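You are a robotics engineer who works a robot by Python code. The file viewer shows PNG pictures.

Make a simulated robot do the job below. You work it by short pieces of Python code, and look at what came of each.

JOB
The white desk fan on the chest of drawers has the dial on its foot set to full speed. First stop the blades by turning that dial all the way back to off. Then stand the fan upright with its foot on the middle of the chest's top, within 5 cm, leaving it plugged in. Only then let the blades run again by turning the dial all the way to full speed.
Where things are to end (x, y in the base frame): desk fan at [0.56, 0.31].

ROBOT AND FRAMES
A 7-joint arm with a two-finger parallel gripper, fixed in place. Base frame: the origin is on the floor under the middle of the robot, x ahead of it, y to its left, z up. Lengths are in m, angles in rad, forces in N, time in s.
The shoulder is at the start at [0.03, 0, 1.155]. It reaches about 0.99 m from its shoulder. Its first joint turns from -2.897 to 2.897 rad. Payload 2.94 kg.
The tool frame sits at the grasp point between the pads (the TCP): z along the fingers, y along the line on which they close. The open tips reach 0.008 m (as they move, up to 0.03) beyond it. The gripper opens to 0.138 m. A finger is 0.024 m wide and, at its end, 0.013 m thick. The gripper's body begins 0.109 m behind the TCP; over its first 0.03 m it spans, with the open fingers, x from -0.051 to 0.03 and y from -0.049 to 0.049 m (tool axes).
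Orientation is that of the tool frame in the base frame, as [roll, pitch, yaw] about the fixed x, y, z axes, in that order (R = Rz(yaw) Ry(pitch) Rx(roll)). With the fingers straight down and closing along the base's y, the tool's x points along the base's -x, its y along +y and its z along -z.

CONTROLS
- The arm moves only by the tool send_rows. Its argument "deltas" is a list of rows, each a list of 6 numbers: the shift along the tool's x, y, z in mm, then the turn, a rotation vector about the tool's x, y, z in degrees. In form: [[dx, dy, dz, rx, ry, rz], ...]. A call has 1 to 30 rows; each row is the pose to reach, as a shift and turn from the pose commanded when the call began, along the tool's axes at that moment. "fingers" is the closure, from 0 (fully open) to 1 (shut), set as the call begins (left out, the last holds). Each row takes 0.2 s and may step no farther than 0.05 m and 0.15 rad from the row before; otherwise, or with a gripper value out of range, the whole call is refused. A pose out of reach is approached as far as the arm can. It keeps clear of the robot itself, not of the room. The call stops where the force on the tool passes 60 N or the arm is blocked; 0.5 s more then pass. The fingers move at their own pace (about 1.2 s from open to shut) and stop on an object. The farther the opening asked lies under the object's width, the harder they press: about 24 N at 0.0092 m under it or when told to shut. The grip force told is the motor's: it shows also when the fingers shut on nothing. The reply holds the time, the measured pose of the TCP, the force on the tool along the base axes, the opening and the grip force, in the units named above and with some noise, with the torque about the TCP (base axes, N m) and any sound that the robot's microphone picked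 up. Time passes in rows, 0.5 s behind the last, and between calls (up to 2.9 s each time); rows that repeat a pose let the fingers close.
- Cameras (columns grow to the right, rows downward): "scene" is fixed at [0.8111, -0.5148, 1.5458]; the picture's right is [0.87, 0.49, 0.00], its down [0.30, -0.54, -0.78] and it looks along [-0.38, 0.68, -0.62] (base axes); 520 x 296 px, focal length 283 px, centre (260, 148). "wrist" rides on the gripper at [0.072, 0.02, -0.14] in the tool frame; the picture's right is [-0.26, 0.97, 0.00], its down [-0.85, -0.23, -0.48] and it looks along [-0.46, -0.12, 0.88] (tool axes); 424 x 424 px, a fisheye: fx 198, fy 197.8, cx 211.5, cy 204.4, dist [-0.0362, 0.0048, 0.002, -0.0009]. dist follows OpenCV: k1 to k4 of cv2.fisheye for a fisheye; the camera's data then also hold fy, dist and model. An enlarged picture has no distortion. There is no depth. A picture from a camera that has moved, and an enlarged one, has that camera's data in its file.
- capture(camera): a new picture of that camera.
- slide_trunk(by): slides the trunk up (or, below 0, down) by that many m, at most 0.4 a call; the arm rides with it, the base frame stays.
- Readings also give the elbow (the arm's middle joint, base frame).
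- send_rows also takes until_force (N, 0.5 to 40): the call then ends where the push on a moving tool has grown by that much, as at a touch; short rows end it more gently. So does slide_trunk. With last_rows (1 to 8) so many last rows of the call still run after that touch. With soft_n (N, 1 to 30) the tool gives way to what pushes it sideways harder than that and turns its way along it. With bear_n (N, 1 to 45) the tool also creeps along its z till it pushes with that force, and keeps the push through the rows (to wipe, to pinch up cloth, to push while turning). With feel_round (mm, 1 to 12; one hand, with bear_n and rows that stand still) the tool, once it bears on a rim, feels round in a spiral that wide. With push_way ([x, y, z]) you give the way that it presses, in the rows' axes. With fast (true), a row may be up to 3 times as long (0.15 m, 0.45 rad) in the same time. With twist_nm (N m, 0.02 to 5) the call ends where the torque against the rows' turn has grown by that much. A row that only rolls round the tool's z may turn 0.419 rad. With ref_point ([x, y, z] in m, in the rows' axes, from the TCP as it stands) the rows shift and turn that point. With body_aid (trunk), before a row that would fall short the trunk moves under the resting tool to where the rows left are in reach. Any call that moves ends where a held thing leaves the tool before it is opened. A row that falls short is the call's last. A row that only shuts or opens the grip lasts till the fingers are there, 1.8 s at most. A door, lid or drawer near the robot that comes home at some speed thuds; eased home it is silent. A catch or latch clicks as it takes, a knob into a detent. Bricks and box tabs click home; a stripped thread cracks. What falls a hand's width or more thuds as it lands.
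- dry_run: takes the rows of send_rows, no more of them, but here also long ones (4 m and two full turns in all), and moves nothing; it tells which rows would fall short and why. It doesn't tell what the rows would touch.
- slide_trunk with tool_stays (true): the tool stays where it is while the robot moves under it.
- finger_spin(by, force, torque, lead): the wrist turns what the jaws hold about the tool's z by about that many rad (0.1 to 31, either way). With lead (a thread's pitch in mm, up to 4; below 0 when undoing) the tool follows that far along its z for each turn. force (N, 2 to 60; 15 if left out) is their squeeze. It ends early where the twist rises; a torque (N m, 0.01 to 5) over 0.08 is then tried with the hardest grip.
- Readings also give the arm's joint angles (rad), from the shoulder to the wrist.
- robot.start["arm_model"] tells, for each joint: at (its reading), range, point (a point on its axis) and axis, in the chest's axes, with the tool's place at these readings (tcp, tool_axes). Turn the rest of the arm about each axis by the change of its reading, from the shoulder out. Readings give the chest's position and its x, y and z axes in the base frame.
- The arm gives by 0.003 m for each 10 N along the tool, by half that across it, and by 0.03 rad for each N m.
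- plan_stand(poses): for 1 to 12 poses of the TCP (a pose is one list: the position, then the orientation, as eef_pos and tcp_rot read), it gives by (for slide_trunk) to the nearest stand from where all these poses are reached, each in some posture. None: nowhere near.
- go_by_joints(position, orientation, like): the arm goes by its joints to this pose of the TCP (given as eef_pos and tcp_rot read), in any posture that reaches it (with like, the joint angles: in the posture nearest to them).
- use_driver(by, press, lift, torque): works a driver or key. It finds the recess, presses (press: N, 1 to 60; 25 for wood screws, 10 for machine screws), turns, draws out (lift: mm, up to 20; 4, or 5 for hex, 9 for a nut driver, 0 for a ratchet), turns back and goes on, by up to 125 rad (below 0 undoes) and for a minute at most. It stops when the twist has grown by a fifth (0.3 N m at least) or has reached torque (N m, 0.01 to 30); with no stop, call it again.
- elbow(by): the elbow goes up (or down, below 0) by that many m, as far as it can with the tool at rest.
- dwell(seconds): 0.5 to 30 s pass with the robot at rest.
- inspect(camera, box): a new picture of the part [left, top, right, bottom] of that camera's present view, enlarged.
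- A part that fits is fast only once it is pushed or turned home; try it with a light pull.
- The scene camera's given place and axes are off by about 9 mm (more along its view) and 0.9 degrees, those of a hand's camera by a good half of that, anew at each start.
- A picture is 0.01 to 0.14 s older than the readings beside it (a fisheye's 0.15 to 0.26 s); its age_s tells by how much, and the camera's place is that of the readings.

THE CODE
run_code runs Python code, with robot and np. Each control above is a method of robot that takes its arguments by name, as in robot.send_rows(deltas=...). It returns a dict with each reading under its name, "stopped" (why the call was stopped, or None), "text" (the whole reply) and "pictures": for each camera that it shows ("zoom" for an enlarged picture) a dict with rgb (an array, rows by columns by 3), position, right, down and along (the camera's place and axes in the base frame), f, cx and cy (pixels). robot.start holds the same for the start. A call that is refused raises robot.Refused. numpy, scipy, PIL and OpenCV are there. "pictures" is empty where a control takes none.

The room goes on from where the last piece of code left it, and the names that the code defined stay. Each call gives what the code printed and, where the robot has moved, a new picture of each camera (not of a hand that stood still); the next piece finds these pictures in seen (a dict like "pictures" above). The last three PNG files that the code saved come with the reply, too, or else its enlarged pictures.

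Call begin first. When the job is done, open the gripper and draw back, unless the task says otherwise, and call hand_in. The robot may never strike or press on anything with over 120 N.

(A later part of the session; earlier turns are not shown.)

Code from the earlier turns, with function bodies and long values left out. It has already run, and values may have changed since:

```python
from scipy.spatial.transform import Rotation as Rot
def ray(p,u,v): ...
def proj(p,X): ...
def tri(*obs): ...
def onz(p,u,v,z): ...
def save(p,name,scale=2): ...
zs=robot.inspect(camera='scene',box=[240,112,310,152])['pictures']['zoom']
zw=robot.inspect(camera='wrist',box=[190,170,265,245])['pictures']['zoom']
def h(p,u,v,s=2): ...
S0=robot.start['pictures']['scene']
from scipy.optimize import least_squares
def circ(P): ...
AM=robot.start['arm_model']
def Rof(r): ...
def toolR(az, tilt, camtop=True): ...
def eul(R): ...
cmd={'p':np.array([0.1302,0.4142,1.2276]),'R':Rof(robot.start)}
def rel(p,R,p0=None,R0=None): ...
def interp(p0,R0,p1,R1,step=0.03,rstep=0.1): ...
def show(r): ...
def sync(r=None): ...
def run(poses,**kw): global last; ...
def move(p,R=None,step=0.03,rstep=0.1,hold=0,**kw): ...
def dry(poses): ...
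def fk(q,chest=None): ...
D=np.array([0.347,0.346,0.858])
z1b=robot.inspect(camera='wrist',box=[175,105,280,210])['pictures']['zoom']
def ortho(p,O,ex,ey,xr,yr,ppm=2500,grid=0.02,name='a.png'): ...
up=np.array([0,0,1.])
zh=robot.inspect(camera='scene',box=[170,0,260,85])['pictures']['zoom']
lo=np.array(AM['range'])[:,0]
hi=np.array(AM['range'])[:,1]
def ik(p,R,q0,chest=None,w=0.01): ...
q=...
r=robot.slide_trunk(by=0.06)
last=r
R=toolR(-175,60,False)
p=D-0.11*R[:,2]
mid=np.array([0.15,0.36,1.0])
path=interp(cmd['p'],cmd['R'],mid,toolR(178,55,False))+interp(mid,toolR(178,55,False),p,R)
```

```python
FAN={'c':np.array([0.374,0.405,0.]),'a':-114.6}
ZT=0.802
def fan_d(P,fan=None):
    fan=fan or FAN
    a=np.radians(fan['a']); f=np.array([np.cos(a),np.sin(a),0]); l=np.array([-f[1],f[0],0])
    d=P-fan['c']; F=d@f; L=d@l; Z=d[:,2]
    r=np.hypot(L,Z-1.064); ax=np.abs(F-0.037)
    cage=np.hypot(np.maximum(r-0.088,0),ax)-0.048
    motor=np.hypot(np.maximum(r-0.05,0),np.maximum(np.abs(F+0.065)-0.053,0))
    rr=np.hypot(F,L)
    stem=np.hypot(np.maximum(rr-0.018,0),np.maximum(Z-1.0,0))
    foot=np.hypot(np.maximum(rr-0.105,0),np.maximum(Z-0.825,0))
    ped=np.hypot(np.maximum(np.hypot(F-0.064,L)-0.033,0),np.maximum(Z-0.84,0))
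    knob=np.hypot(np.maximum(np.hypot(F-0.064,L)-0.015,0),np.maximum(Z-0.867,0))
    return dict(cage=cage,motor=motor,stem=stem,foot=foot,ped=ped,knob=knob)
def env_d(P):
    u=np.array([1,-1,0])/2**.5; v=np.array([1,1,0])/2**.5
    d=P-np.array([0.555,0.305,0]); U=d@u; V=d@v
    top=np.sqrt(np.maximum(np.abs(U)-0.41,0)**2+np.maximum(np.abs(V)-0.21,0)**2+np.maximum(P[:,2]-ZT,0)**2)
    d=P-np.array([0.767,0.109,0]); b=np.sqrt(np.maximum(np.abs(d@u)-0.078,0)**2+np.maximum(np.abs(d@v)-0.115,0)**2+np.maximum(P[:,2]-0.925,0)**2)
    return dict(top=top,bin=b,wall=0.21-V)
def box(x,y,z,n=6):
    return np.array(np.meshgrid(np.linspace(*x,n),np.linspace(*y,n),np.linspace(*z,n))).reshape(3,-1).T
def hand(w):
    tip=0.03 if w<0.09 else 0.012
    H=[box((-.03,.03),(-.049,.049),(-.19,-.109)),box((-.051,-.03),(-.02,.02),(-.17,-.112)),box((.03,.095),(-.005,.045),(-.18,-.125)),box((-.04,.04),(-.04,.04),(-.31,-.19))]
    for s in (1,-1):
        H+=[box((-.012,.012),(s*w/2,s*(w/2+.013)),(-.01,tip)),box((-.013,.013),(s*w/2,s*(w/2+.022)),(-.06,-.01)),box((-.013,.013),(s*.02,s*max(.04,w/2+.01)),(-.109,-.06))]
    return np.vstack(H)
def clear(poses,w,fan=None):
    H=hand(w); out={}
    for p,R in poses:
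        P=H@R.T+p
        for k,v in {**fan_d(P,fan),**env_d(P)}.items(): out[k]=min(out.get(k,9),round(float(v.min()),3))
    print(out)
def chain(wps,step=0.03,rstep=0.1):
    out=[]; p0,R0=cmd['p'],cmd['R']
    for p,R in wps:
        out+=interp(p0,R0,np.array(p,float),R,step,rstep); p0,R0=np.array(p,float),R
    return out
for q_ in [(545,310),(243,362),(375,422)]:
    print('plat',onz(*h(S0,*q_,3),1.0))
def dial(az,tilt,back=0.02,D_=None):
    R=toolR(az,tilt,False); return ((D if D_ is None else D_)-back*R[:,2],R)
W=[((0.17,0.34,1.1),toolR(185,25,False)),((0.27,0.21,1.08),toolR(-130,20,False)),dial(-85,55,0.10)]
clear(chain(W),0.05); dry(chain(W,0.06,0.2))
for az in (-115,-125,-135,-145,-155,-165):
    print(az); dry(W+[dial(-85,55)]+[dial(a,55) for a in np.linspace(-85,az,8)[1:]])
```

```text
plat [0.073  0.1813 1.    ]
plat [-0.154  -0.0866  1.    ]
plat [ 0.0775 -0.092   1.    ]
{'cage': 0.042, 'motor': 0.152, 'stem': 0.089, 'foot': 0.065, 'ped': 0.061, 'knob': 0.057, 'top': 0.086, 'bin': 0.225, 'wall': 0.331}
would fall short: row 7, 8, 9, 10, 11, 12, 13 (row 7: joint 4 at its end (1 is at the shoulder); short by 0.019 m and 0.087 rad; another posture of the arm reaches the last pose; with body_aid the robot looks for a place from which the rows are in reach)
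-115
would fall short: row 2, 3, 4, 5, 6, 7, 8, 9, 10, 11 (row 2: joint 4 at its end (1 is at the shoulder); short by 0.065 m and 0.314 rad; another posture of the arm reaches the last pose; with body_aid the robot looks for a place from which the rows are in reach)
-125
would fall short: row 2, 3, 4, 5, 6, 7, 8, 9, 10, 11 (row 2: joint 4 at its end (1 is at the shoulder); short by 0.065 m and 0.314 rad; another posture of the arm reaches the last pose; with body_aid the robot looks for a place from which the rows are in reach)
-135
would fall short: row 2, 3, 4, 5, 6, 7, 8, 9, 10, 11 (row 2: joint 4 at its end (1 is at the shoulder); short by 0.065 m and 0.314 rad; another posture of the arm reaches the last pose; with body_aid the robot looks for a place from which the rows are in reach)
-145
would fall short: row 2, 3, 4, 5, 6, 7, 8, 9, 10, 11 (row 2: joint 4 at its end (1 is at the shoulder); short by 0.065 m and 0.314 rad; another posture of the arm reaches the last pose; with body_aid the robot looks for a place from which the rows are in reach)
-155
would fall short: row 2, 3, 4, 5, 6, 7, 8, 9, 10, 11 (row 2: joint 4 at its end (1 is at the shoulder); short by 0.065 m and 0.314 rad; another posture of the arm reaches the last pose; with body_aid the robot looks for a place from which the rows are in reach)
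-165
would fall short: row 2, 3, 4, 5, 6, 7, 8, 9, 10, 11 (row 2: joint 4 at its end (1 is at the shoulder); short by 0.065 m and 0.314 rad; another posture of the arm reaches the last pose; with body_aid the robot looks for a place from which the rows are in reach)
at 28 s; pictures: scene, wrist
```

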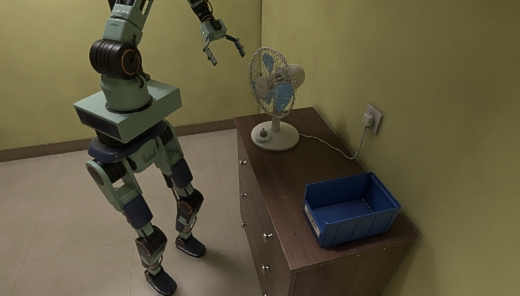

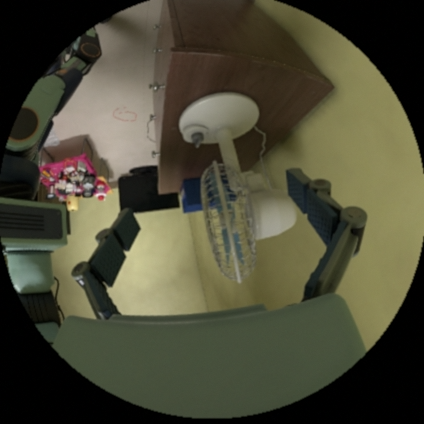

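```python
W=[((0.17,0.33,1.1),toolR(190,5,False)),((0.27,0.21,1.08),toolR(-135,0,False)),((0.37,0.19,1.02),toolR(-90,22,False)),dial(-85,55,0.10)]
clear(chain(W),0.05); dry(chain(W,0.06,0.2))
for az in (-125,-145,-165):
    print(az); dry(W+[dial(-85,55)]+[dial(a,55) for a in np.linspace(-85,az,9)[1:]])
for a in (-55,-70,-85,-115,-145,-160,-175):
    clear([dial(a,55)],0.045)
```

```text
{'cage': 0.046, 'motor': 0.155, 'stem': 0.089, 'foot': 0.065, 'ped': 0.061, 'knob': 0.057, 'top': 0.086, 'bin': 0.225, 'wall': 0.331}
every row is in reach
-125
every row is in reach
-145
every row is in reach
-165
every row is in reach
{'cage': 0.011, 'motor': 0.121, 'stem': 0.009, 'foot': 0.017, 'ped': 0.002, 'knob': 0.007, 'top': 0.04, 'bin': 0.13, 'wall': 0.287}
{'cage': 0.026, 'motor': 0.134, 'stem': 0.015, 'foot': 0.017, 'ped': 0.002, 'knob': 0.007, 'top': 0.04, 'bin': 0.171, 'wall': 0.29}
{'cage': 0.04, 'motor': 0.146, 'stem': 0.023, 'foot': 0.017, 'ped': 0.002, 'knob': 0.007, 'top': 0.04, 'bin': 0.23, 'wall': 0.291}
{'cage': 0.053, 'motor': 0.16, 'stem': 0.036, 'foot': 0.017, 'ped': 0.002, 'knob': 0.007, 'top': 0.04, 'bin': 0.319, 'wall': 0.302}
{'cage': 0.04, 'motor': 0.146, 'stem': 0.023, 'foot': 0.017, 'ped': 0.002, 'knob': 0.007, 'top': 0.04, 'bin': 0.348, 'wall': 0.307}
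{'cage': 0.025, 'motor': 0.134, 'stem': 0.014, 'foot': 0.017, 'ped': 0.002, 'knob': 0.007, 'top': 0.04, 'bin': 0.348, 'wall': 0.299}
{'cage': 0.01, 'motor': 0.12, 'stem': 0.009, 'foot': 0.017, 'ped': 0.002, 'knob': 0.007, 'top': 0.04, 'bin': 0.351, 'wall': 0.294}
at 31 s; pictures: scene, wrist
```

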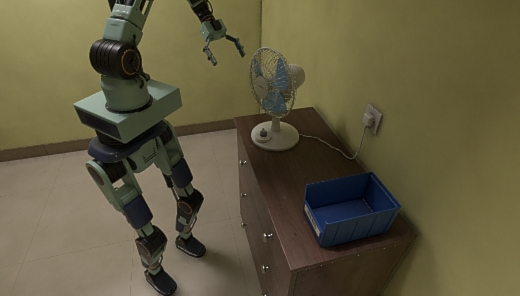

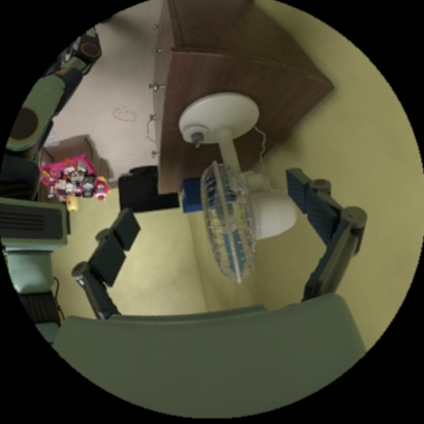

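```python
V2=seen['wrist']
r=run([(cmd['p'],cmd['R'])],fingers=0.65)
r=run(chain(W[:2]))
V3=robot.capture(camera='wrist')['pictures']['wrist']
```

```text
t 33.9 stop None p [0.1102, 0.4702, 1.0778] F [-0.6, 0.0, 0.1] T [-0.01, 0.0, 0.0] w 0.0474 g 0.0 q [-1.73, 0.744, 0.077, 1.553, -0.756, 1.477, 2.477] elb [-0.0144, 0.2669, 1.4591]
   | mean force: [0.27, 0.09, 0.25]
   | joints allow a turn about the tool's z of: [0.524, -5.76]
   err [0.0005 0.0002 0.0015] 0.0022
t 37.9 stop None p [0.2672, 0.2088, 1.0824] F [0.2, -0.7, 0.3] T [-0.01, -0.02, -0.05] w 0.0474 g 0.1 q [-0.778, 0.026, -0.065, 2.321, 0.009, 0.798, -0.079] elb [0.0622, 0.028, 1.5733]
   | joints allow a turn about the tool's z of: [2.967, -2.793]
   err [-0.0028 -0.0012  0.0024] 0.0047
at 38 s; pictures: scene, wrist
```

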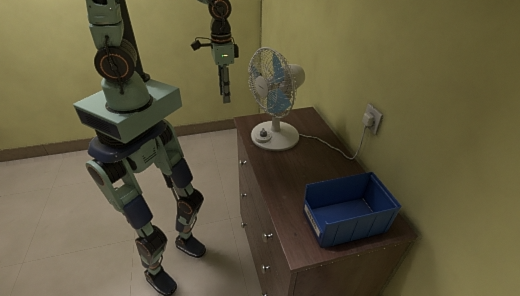

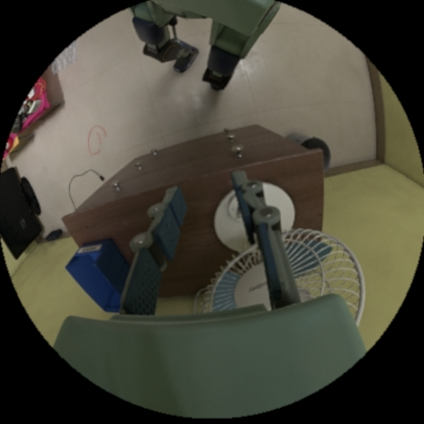

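```python
zh=robot.inspect(camera='scene',box=[185,10,250,110])['pictures']['zoom']
p=np.array(last['eef_pos']); R=Rof(last)
ortho(zh,p,R[:,0],-R[:,2],(-0.08,0.15),(-0.06,0.3),ppm=2500,name='a.png')
zf=robot.inspect(camera='wrist',box=[145,155,275,255])['pictures']['zoom']; save(zf,'b.png',2)
Vf=(p,R,zf)
```

```text
at 41 s; pictures: a.png, b.png
```

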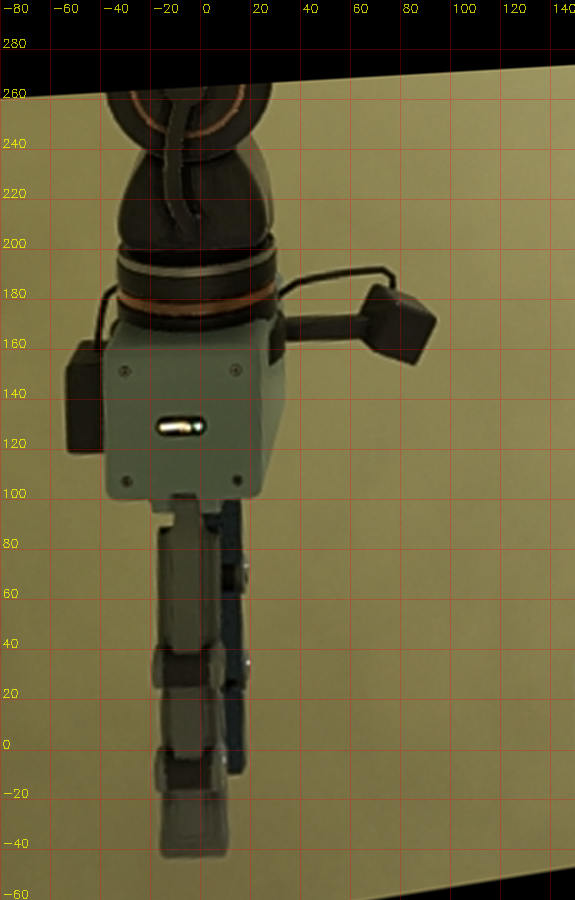

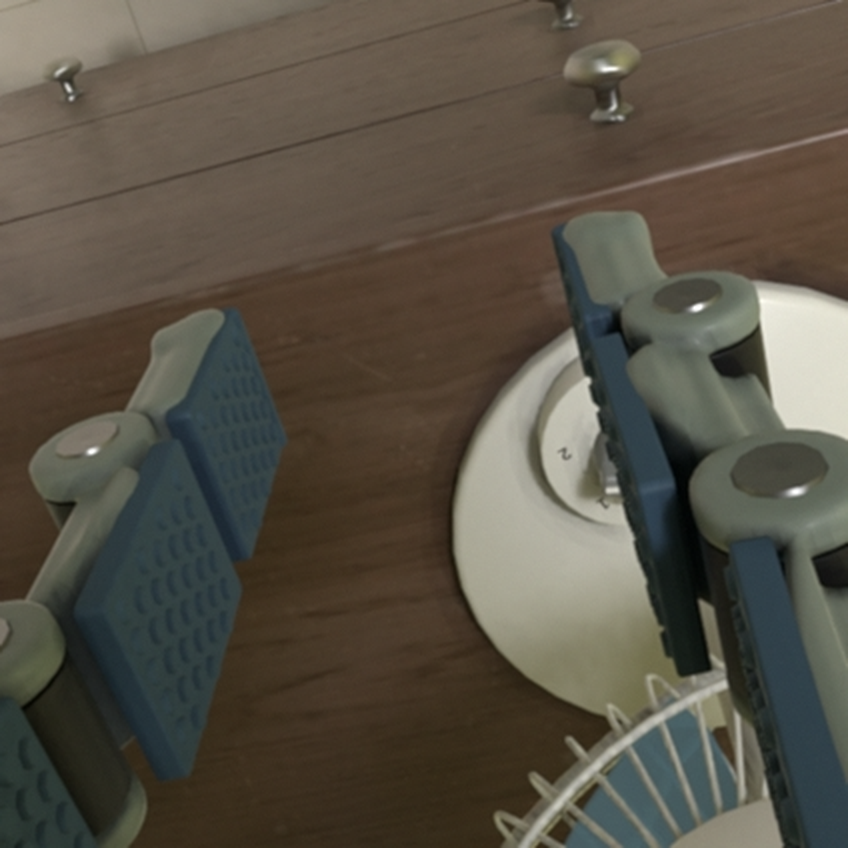

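```python
def tool_ray(p,R,pic,u,v):
    o,d=ray(*h(pic,u,v)); return R.T@(o-p),R.T@d
for (u,v,y,x) in [(235,309,-.0237,.012),(287,438,-.0237,-.012),(553,230,.0237,.012)]:
    o,d=tool_ray(*Vf,u,v); print(o, o+d*(y-o[1])/d[1], o+d*(x-o[0])/d[0])
r=run(chain(W[2:])+[W[-1]])
z4=robot.inspect(camera='wrist',box=[150,130,270,250])['pictures']['zoom']; save(z4,'b.png',2)
P4=(np.array(last['eef_pos']),Rof(last))
```

```text
[ 0.0716  0.0198 -0.1398] [ 0.0158 -0.0237  0.0118] [ 0.012  -0.0267  0.0221]
[ 0.0716  0.0198 -0.1398] [-0.0059 -0.0237  0.0131] [-0.012  -0.0271  0.0252]
[ 0.0716  0.0198 -0.1398] [-0.2395  0.0237  0.6994] [0.012  0.0206 0.0209]
t 47.1 stop None p [0.3523, 0.2647, 0.9172] F [-0.6, -0.5, 0.1] T [0.04, 0.01, 0.02] w 0.0474 g 0.1 q [0.428, 1.005, 0.576, 2.227, 1.264, 0.494, -2.974] elb [0.3265, -0.1147, 1.3823]
   | joints allow a turn about the tool's z of: [6.109, -2.269]
   err [-0.0018  0.0003  0.0018] 0.0071
at 48 s; pictures: scene, wrist, b.png
```

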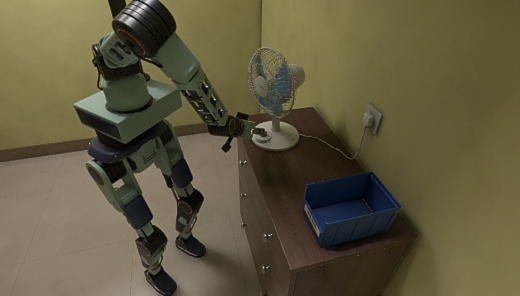

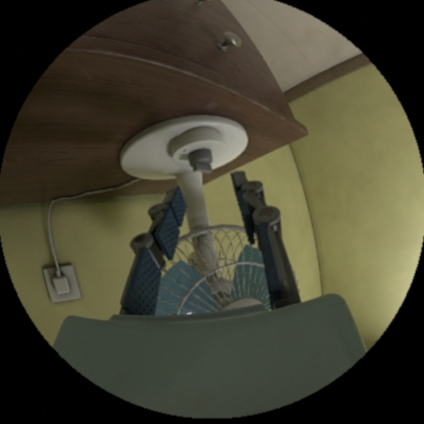

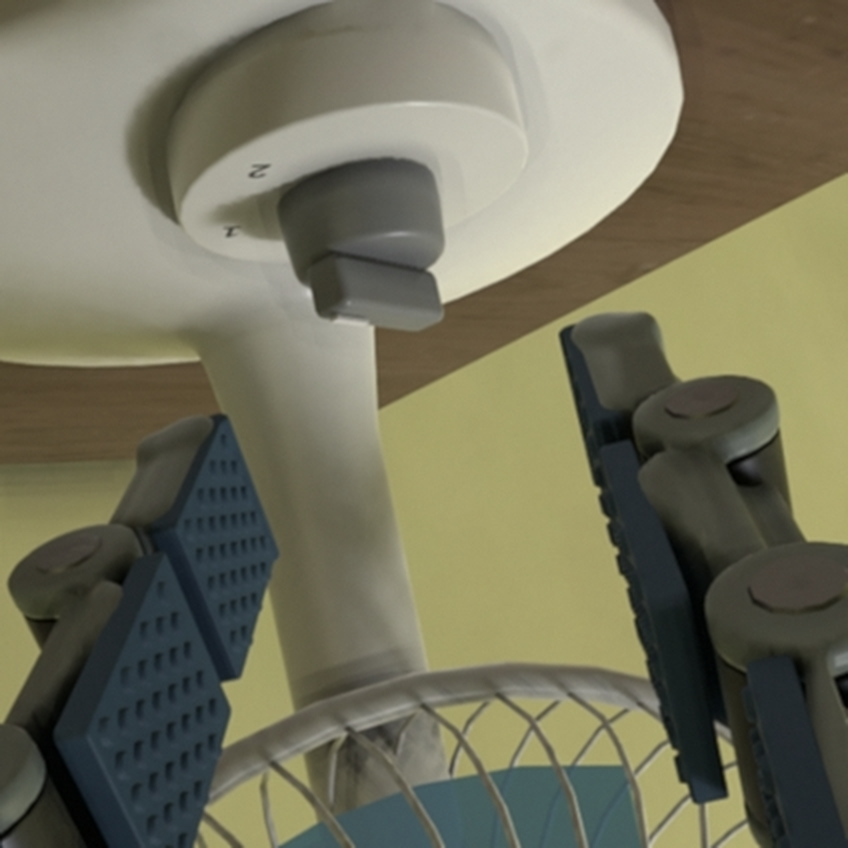

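```python
def corr(p,c):
    Rc=np.c_[p['right'],p['down'],p['along']]; q=dict(p)
    q['position']=np.array(p['position'])+Rc@c[:3]; R2=Rc@Rot.from_rotvec(c[3:6]).as_matrix()
    q['right'],q['down'],q['along']=R2.T; return q
def px(u,v,s=2): return np.array([(u+.5)/s-.5,(v+.5)/s-.5])
obs={'2':[(zw,154,517),(zf,565,454),(z4,259,171),(zs,360,395)],
 '1':[(zf,603,505),(z4,232,232),(zs,433,362)],
 '0':[(zw,305,470),(z1b,294,442),(zs,422,308)],
 'm':[(zw,188,531),(z1b,222,547),(z4,350,319),(zs,357,283)],
 's1':[(zw,32,350),(z1b,37,392),(zs,180,497)],
 's2':[(zw,587,78),(z1b,453,58)]}
rim=[(z4,420,102),(z4,340,108),(z4,250,140),(z4,190,190),(z4,181,215),(z4,210,250),(z4,490,112),(z4,527,150),(z4,490,203),
     (zw,92,445),(zw,125,378),(zw,200,349),(zw,290,380),(zw,327,430),(zw,115,515),
     (z1b,112,465),(z1b,150,420),(z1b,230,399),(z1b,290,408),(z1b,140,500),
     (zs,228,352),(zs,260,395),(zs,350,416),(zs,440,392),(zs,470,345),(zs,440,297)]
fing=[(Vf,235,309,.012,-.0237),(Vf,287,438,-.012,-.0237),(Vf,553,230,.012,.0237)]
keys=list(obs)
def BA():
    def f(x):
        cw,cs=x[:6],x[6:12]; res=list(cw[:3]/0.004)+list(cw[3:]/0.007)+list(cs[:3]/0.007)+list(cs[3:]/0.012)
        C=lambda p: corr(p,cs if p is zs else cw)
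        for i,k in enumerate(keys):
            X=x[17+3*i:20+3*i]
            for p,u,v in obs[k]:
                o,d=ray(C(p),*px(u,v)); e=X-o; res+=list((e-d*(e@d))/(0.0005+0.002*np.linalg.norm(e)))
        for p,u,v in rim:
            Y=onz(C(p),*px(u,v),x[14]); res.append((np.linalg.norm(Y[:2]-x[12:14])-x[15])/0.003)
        for k in '012': res.append((x[17+3*keys.index(k)+2]-x[14])/0.0005)
        for (p0,R0,pic),u,v,a,b in fing:
            X=p0+R0@np.array([a,b,x[16]]); o,d=ray(C(pic),*px(u,v)); e=X-o; res+=list((e-d*(e@d))/0.0006)
        return np.array(res)
    x0=np.r_[np.zeros(12),0.347,0.346,0.84,0.033,0.025,np.concatenate([tri(*[(p,*px(u,v)) for p,u,v in obs[k]])[0] for k in keys])]
    s=least_squares(f,x0,x_scale=0.01); x=s.x
    print('cost',s.cost,'cw',x[:6],'cs',x[6:12],'\nped',x[12:16],'tip',x[16]); 
    for i,k in enumerate(keys): 
        X=x[17+3*i:20+3*i]; print(k,X,np.degrees(np.arctan2(*(X[:2]-x[12:14])[::-1])).round(1))
    return x
xb=BA(); cw,cs=xb[:6],xb[6:12]
a=np.radians(-85+90); ortho(corr(z4,cw),[xb[12],xb[13],0],[np.cos(a),np.sin(a),0],up,(-0.05,0.05),(0.81,0.9),ppm=8000,grid=0.005,name='a.png');
```

```text
cost 4.197795773219223 cw [ 0.0025 -0.0015 -0.0004  0.0015  0.0033 -0.0046] cs [ 0.0014  0.0007  0.0002 -0.0031  0.0051  0.0005] 
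ped [0.3531 0.3487 0.8344 0.0351] tip 0.025441495836159775
2 [0.3689 0.3281 0.8345] -52.6
1 [0.3798 0.353  0.8345] 9.1
0 [0.365  0.3734 0.8345] 64.4
m [0.3595 0.3411 0.8622] -50.0
s1 [0.3245 0.3017 0.7996] -121.3
s2 [0.2812 0.476  0.8017] 119.5
at 48 s; pictures: a.png
```

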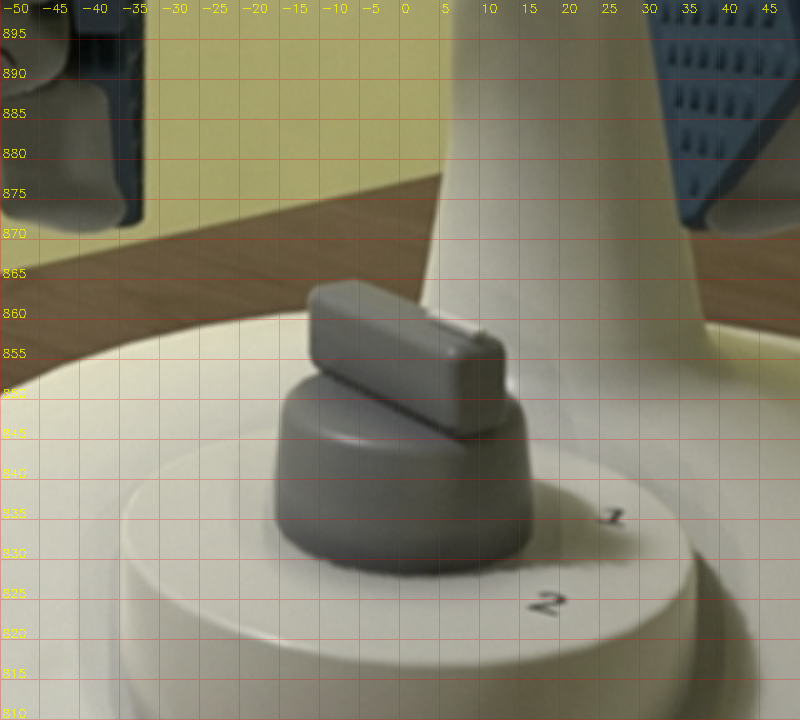

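```python
D=np.array([0.3535,0.3487,0.8554]); FAN['c']=np.array([0.3801,0.4069,0])
Dh=D+[0,0,0.012]
W=[dial(a,55,0.055,Dh) for a in (-85,-100,-115)]
clear(chain(W),0.047); dry(chain(W))
r=run(chain(W,0.015,0.05))
z5=robot.inspect(camera='wrist',box=[150,120,270,240])['pictures']['zoom']; save(z5,'b.png',2)
W=[dial(a,55,0.04,Dh) for a in (-125,-135,-145)]
clear(chain(W),0.047); dry(chain(W))
```

```text
{'cage': 0.037, 'motor': 0.144, 'stem': 0.051, 'foot': 0.047, 'ped': 0.032, 'knob': 0.021, 'top': 0.07, 'bin': 0.224, 'wall': 0.302}
every row is in reach
t 53.3 stop None p [0.3334, 0.3082, 0.8997] F [0.1, -0.9, -1.4] T [0.0, -0.01, 0.03] w 0.0474 g 0.0 q [0.951, 1.977, 1.054, 2.517, 0.337, -0.824, -2.393] elb [0.2431, -0.2433, 1.0552]
   | joints allow a turn about the tool's z of: [5.411, -4.363]
   err [-0.0011  0.0003  0.0008] 0.0053
{'cage': 0.037, 'motor': 0.143, 'stem': 0.038, 'foot': 0.038, 'ped': 0.023, 'knob': 0.011, 'top': 0.061, 'bin': 0.327, 'wall': 0.317}
every row is in reach
at 55 s; pictures: scene, wrist, b.png
```

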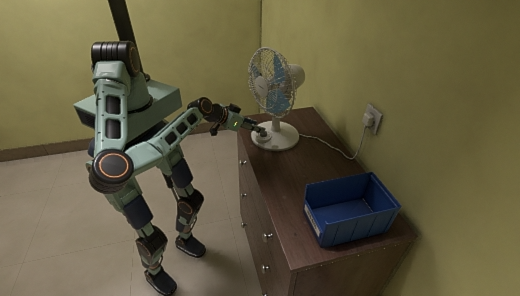

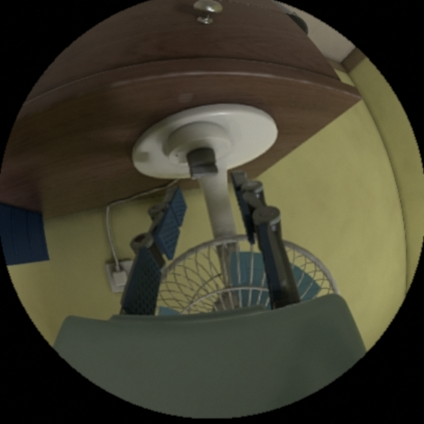

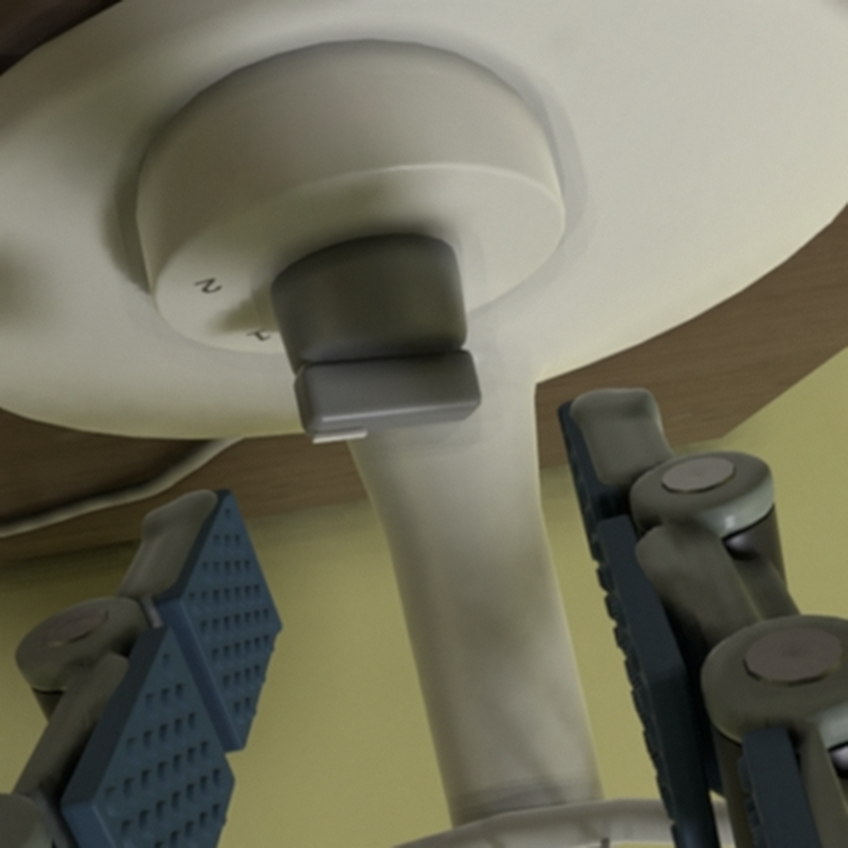

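```python
r=robot.elbow(by=0.28); last=r; show(r)
obs['2'].append((z5,208,286)); obs['1'].append((z5,259,336)); obs['m'].append((z5,340,439))
rim+=[(z5,450,166),(z5,330,173),(z5,230,215),(z5,158,295),(z5,190,338),(z5,530,182),(z5,565,225),(z5,510,290)]
xb=BA(); cw,cs=xb[:6],xb[6:12]
a=np.radians(-115+90); ortho(corr(z5,cw),[xb[12],xb[13],0],[np.cos(a),np.sin(a),0],up,(-0.05,0.05),(0.81,0.9),ppm=8000,grid=0.005,name='a.png');
```

```text
t 58.6 stop None p [0.333, 0.3085, 0.8999] F [-0.1, -0.6, -0.2] T [0.02, 0.02, 0.03] w 0.0474 g 0.1 q [0.269, 1.159, 0.628, 2.515, -0.426, -0.88, -0.89] elb [0.3613, -0.0719, 1.3329]
cost 7.472943063859028 cw [ 0.0033 -0.0038  0.0021 -0.0045 -0.001  -0.006 ] cs [ 0.0013  0.0007  0.0004 -0.0034  0.0046  0.0001] 
ped [0.3535 0.3468 0.8353 0.0348] tip 0.027801346720274008
2 [0.3692 0.3261 0.8355] -52.7
1 [0.3802 0.3507 0.8355] 8.3
0 [0.3652 0.3715 0.8354] 64.5
m [0.3599 0.339  0.8628] -50.5
s1 [0.3253 0.2998 0.8003] -121.0
s2 [0.2825 0.4737 0.8015] 119.2
at 59 s; pictures: scene, wrist, a.png
```

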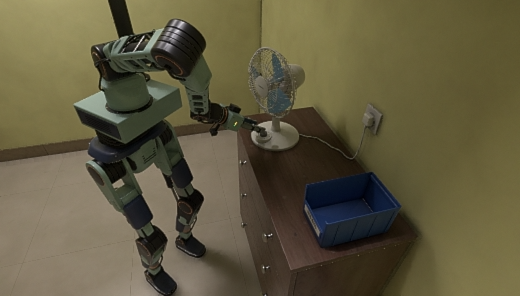

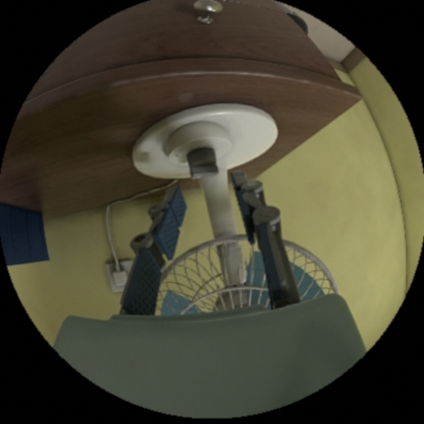

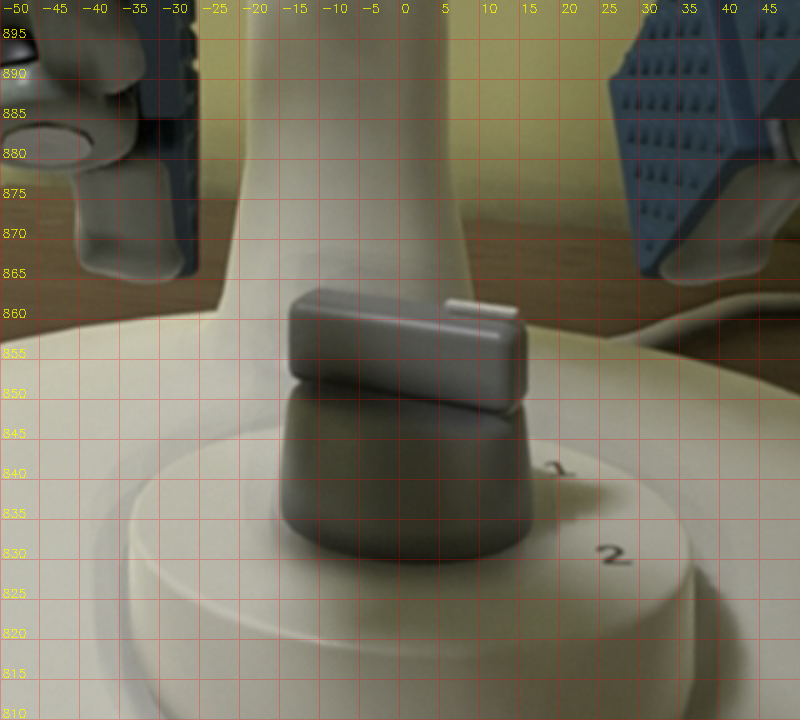

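```python
D=np.array([0.3542,0.3470,0.8562]); FAN['c']=np.array([0.3808,0.4052,0]); Dh=D+[0,0,0.012]
W=[dial(a,55,0.04,Dh) for a in (-125,-135,-147)]
r=run(chain(W,0.015,0.05)+[W[-1]])
r=move(*dial(-147,55,0.014,D+[0,0,0.004]),step=0.004,hold=1,until_force=4)
z6=robot.inspect(camera='wrist',box=[150,130,270,250])['pictures']['zoom']; save(z6,'b.png',2)
P6=(np.array(last['eef_pos']),Rof(last))
zs6=robot.inspect(camera='scene',box=[235,110,295,150])['pictures']['zoom']; save(zs6,'a.png',2)
```

```text
t 63.8 stop None p [0.3259, 0.33, 0.8925] F [0.4, -0.4, -0.4] T [-0.01, 0.03, -0.02] w 0.0474 g 0.1 q [-0.068, 1.438, 0.841, 2.503, 0.234, -1.641, -0.846] elb [0.3875, 0.0503, 1.2404]
   | joints allow a turn about the tool's z of: [4.538, -3.84]
   err [-0.0008  0.0008  0.0014] 0.0062
t 66.2 stop None p [0.3434, 0.3403, 0.8694] F [-0.5, -0.3, 0.2] T [0.02, -0.01, 0.01] w 0.0474 g 0.0 q [-0.07, 1.452, 0.813, 2.426, 0.206, -1.573, -0.852] elb [0.3858, 0.051, 1.2305]
   | joints allow a turn about the tool's z of: [4.538, -3.84]
   err [-0.0012 -0.0005  0.0012] 0.0051
at 68 s; pictures: scene, wrist, b.png, a.png
```

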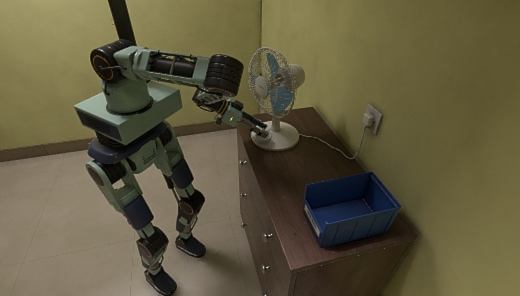

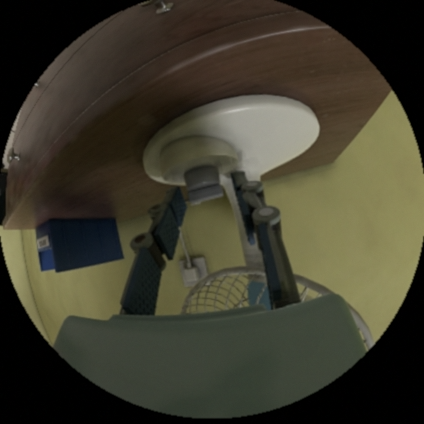

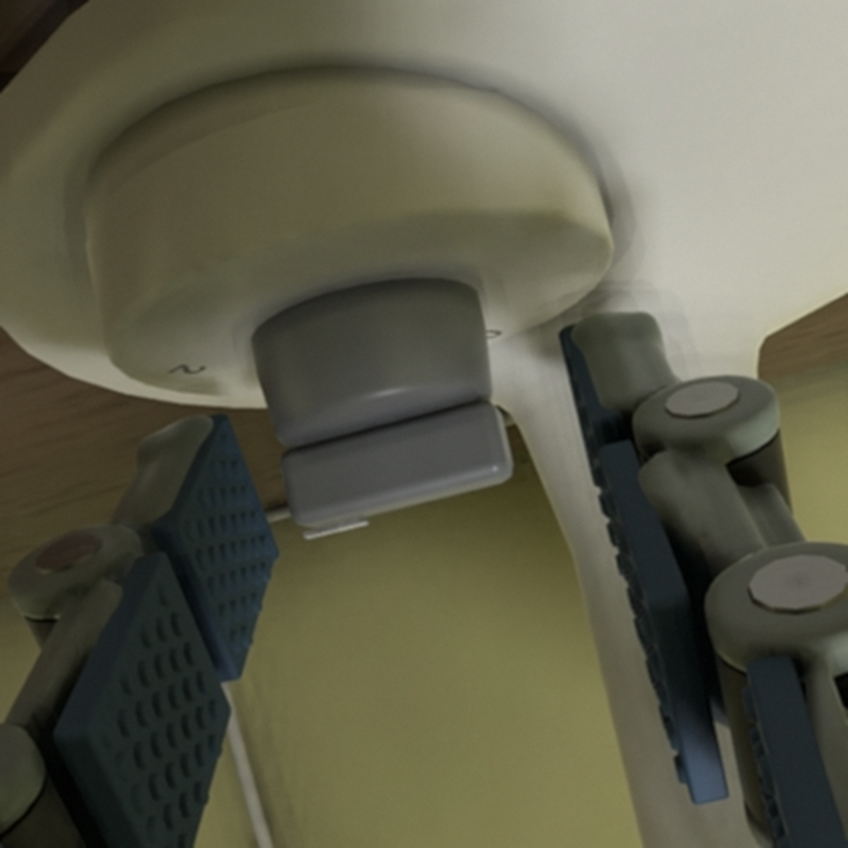

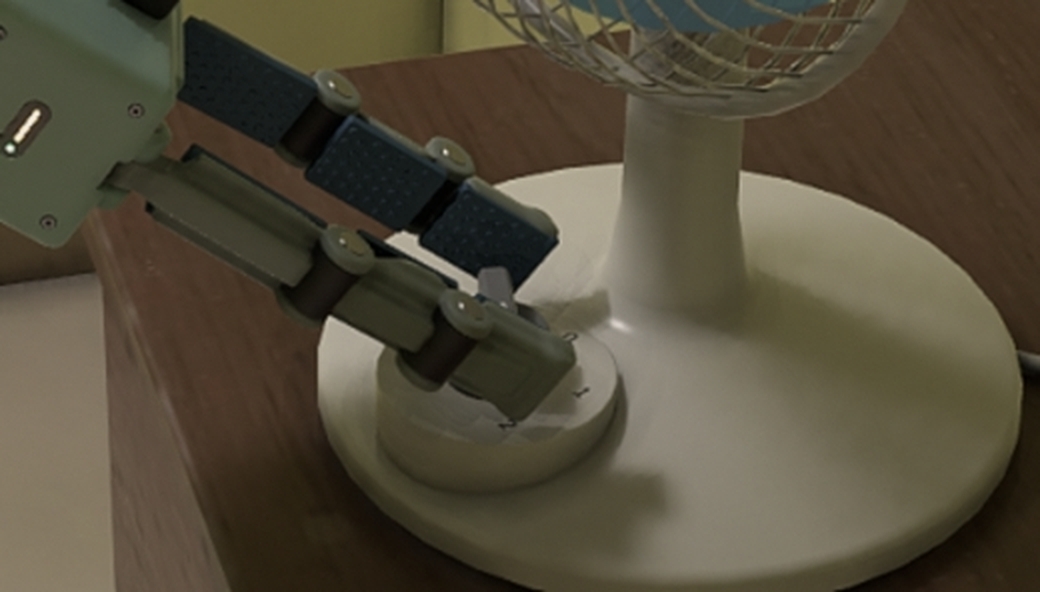

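```python
r=move(*dial(-147,55,0.013,D),step=0.002,hold=1,until_force=4)
r=run([(cmd['p'],cmd['R'])]*5,fingers=0.84)
z7=robot.inspect(camera='wrist',box=[150,130,270,250])['pictures']['zoom']; save(z7,'b.png',2)
zs7=robot.inspect(camera='scene',box=[235,110,295,150])['pictures']['zoom']; save(zs7,'a.png',2)
dry([dial(a,55,0.013) for a in np.linspace(-147,-85,20)[1:]])
```

```text
t 70.5 stop None p [0.3444, 0.3412, 0.8661] F [-0.7, -0.6, 0.0] T [0.0, 0.01, -0.02] w 0.0474 g 0.0 q [-0.073, 1.459, 0.803, 2.416, 0.195, -1.571, -0.848] elb [0.388, 0.0527, 1.2259]
   | joints allow a turn about the tool's z of: [4.538, -3.84]
   err [-0.0009 -0.      0.0024] 0.0051
t 72.3 stop None p [0.3434, 0.3394, 0.8643] F [1.8, -1.9, -0.5] T [-0.04, -0.03, -0.03] w 0.0306 g 20.4 q [-0.073, 1.459, 0.803, 2.416, 0.197, -1.571, -0.848] elb [0.388, 0.0527, 1.2259]
   | mean force: [1.09, -1.42, 0.11]
   | joints allow a turn about the tool's z of: [4.538, -3.84]
   err [-0.0019 -0.0018  0.0006] 0.0069
every row is in reach
at 74 s; pictures: scene, wrist, b.png, a.png
```

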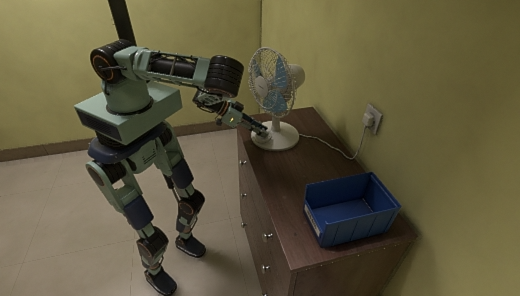

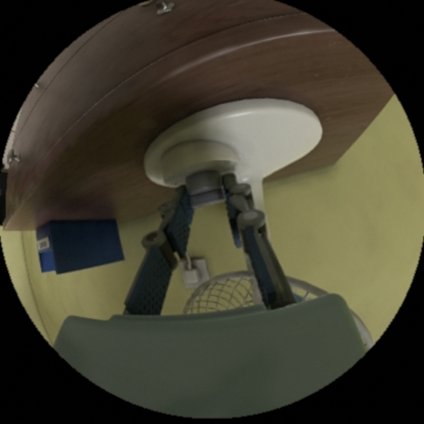

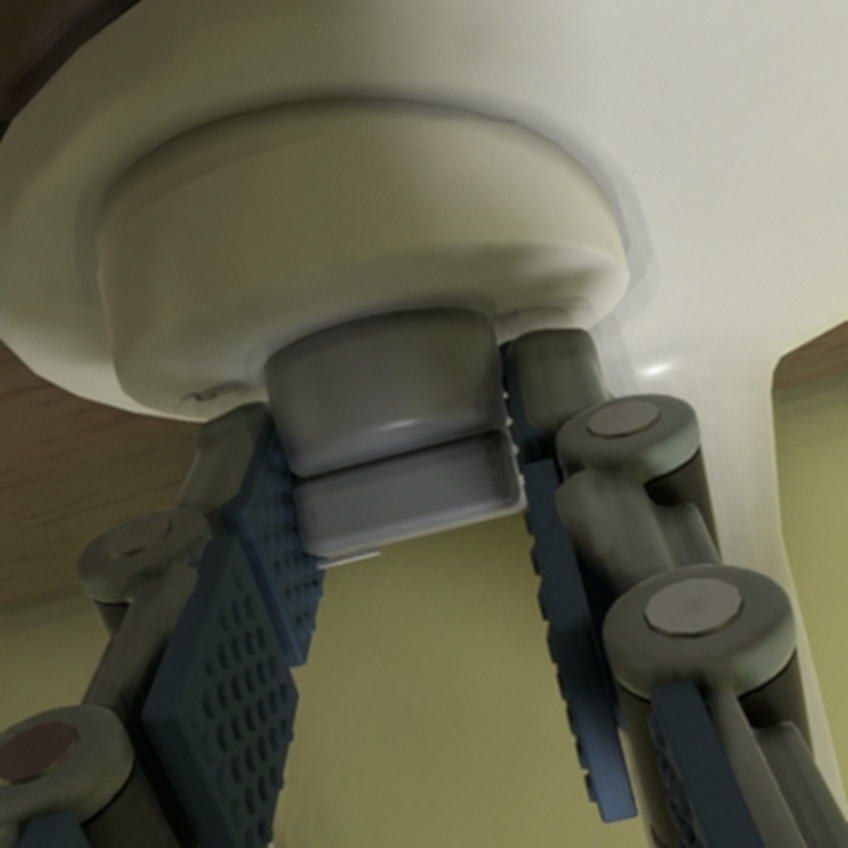

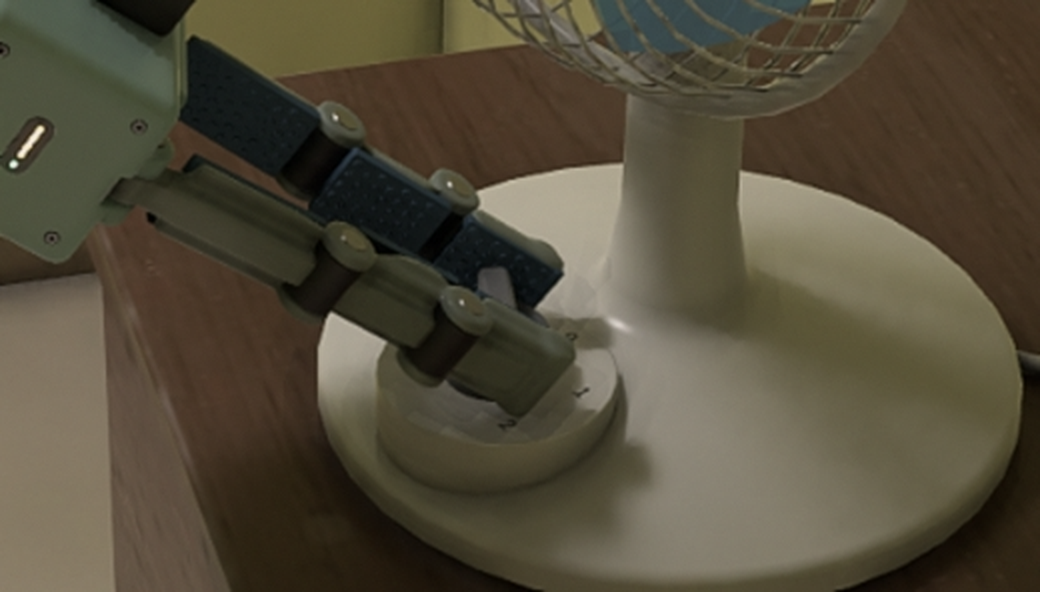

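```python
r=run([dial(a,55,0.013) for a in np.linspace(-147,-117,13)[1:]],twist_nm=0.4)
zs8=robot.inspect(camera='scene',box=[235,110,295,150])['pictures']['zoom']; save(zs8,'a.png',2)
z8=robot.inspect(camera='wrist',box=[150,130,270,250])['pictures']['zoom']; save(z8,'b.png',2)
```

```text
t 79.0 stop None p [0.3486, 0.3365, 0.8651] F [0.0, -4.8, 1.0] T [-0.01, 0.0, 0.01] w 0.0306 g 20.2 q [0.14, 1.241, 0.604, 2.405, -0.356, -0.935, -0.876] elb [0.3789, -0.0308, 1.2989]
   | joints allow a turn about the tool's z of: [5.236, -4.363]
   err [-0.0008 -0.001   0.0014] 0.0018
at 80 s; pictures: scene, wrist, a.png, b.png
```

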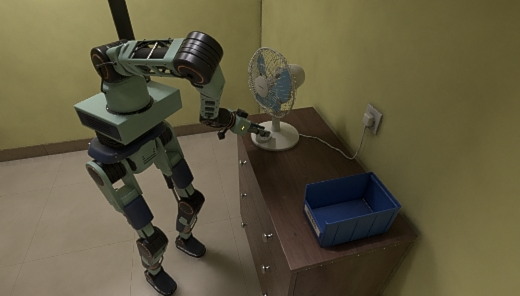

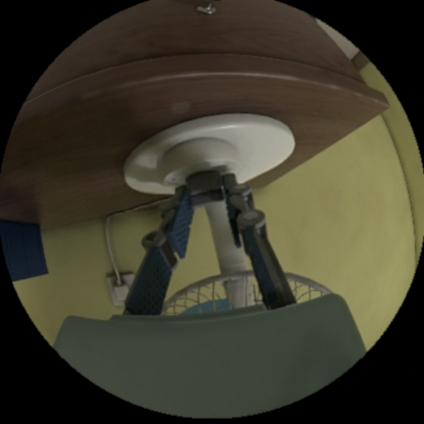

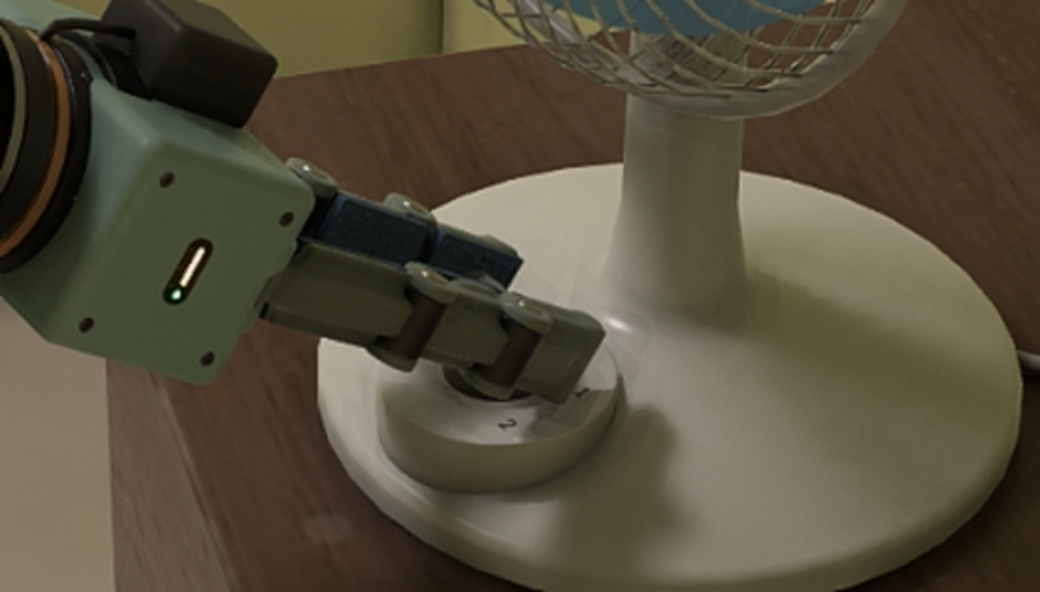

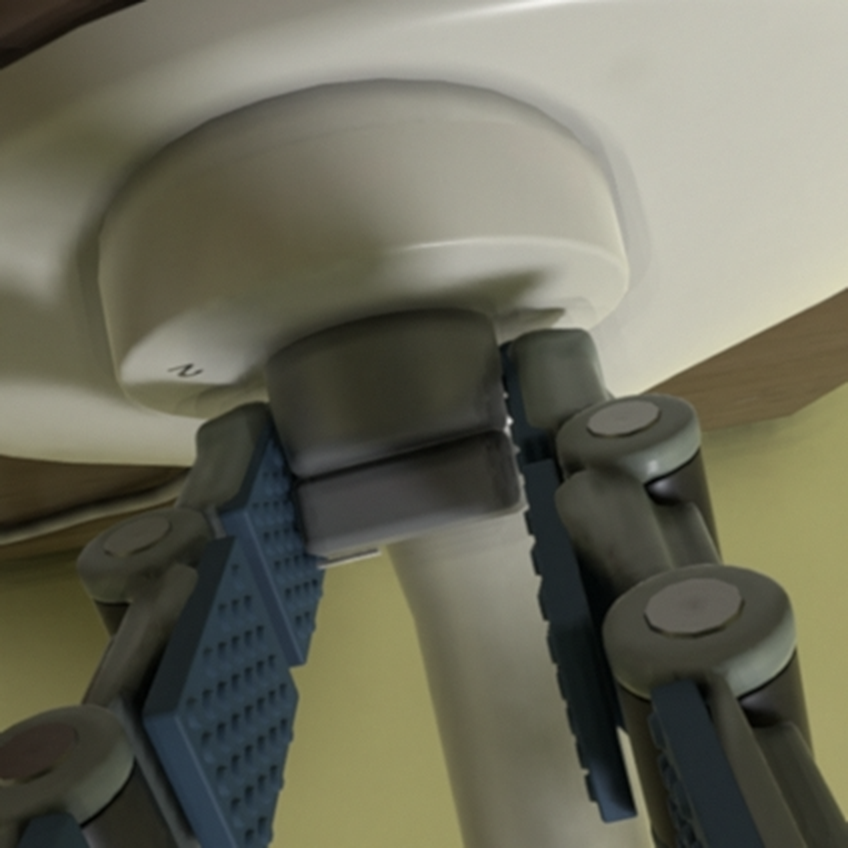

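```python
D=D+[0,-0.001,0]
r=run([dial(a,55,0.013) for a in np.linspace(-117,-87,13)[1:]],twist_nm=0.4)
zs8=robot.inspect(camera='scene',box=[235,110,295,150])['pictures']['zoom']; save(zs8,'a.png',2)
z8=robot.inspect(camera='wrist',box=[150,130,270,250])['pictures']['zoom']; save(z8,'b.png',2)
```

```text
t 84.9 stop None p [0.3551, 0.335, 0.8656] F [0.9, -0.3, 0.4] T [-0.08, 0.01, -0.03] w 0.0306 g 20.6 q [0.552, 1.442, 0.901, 2.14, -1.182, -0.017, -0.663] elb [0.3477, -0.1648, 1.2354]
   | joints allow a turn about the tool's z of: [6.283, -4.014]
   | heard: click
   err [ 0.0003 -0.0004  0.0019] 0.0042
at 86 s; pictures: scene, wrist, a.png, b.png
```

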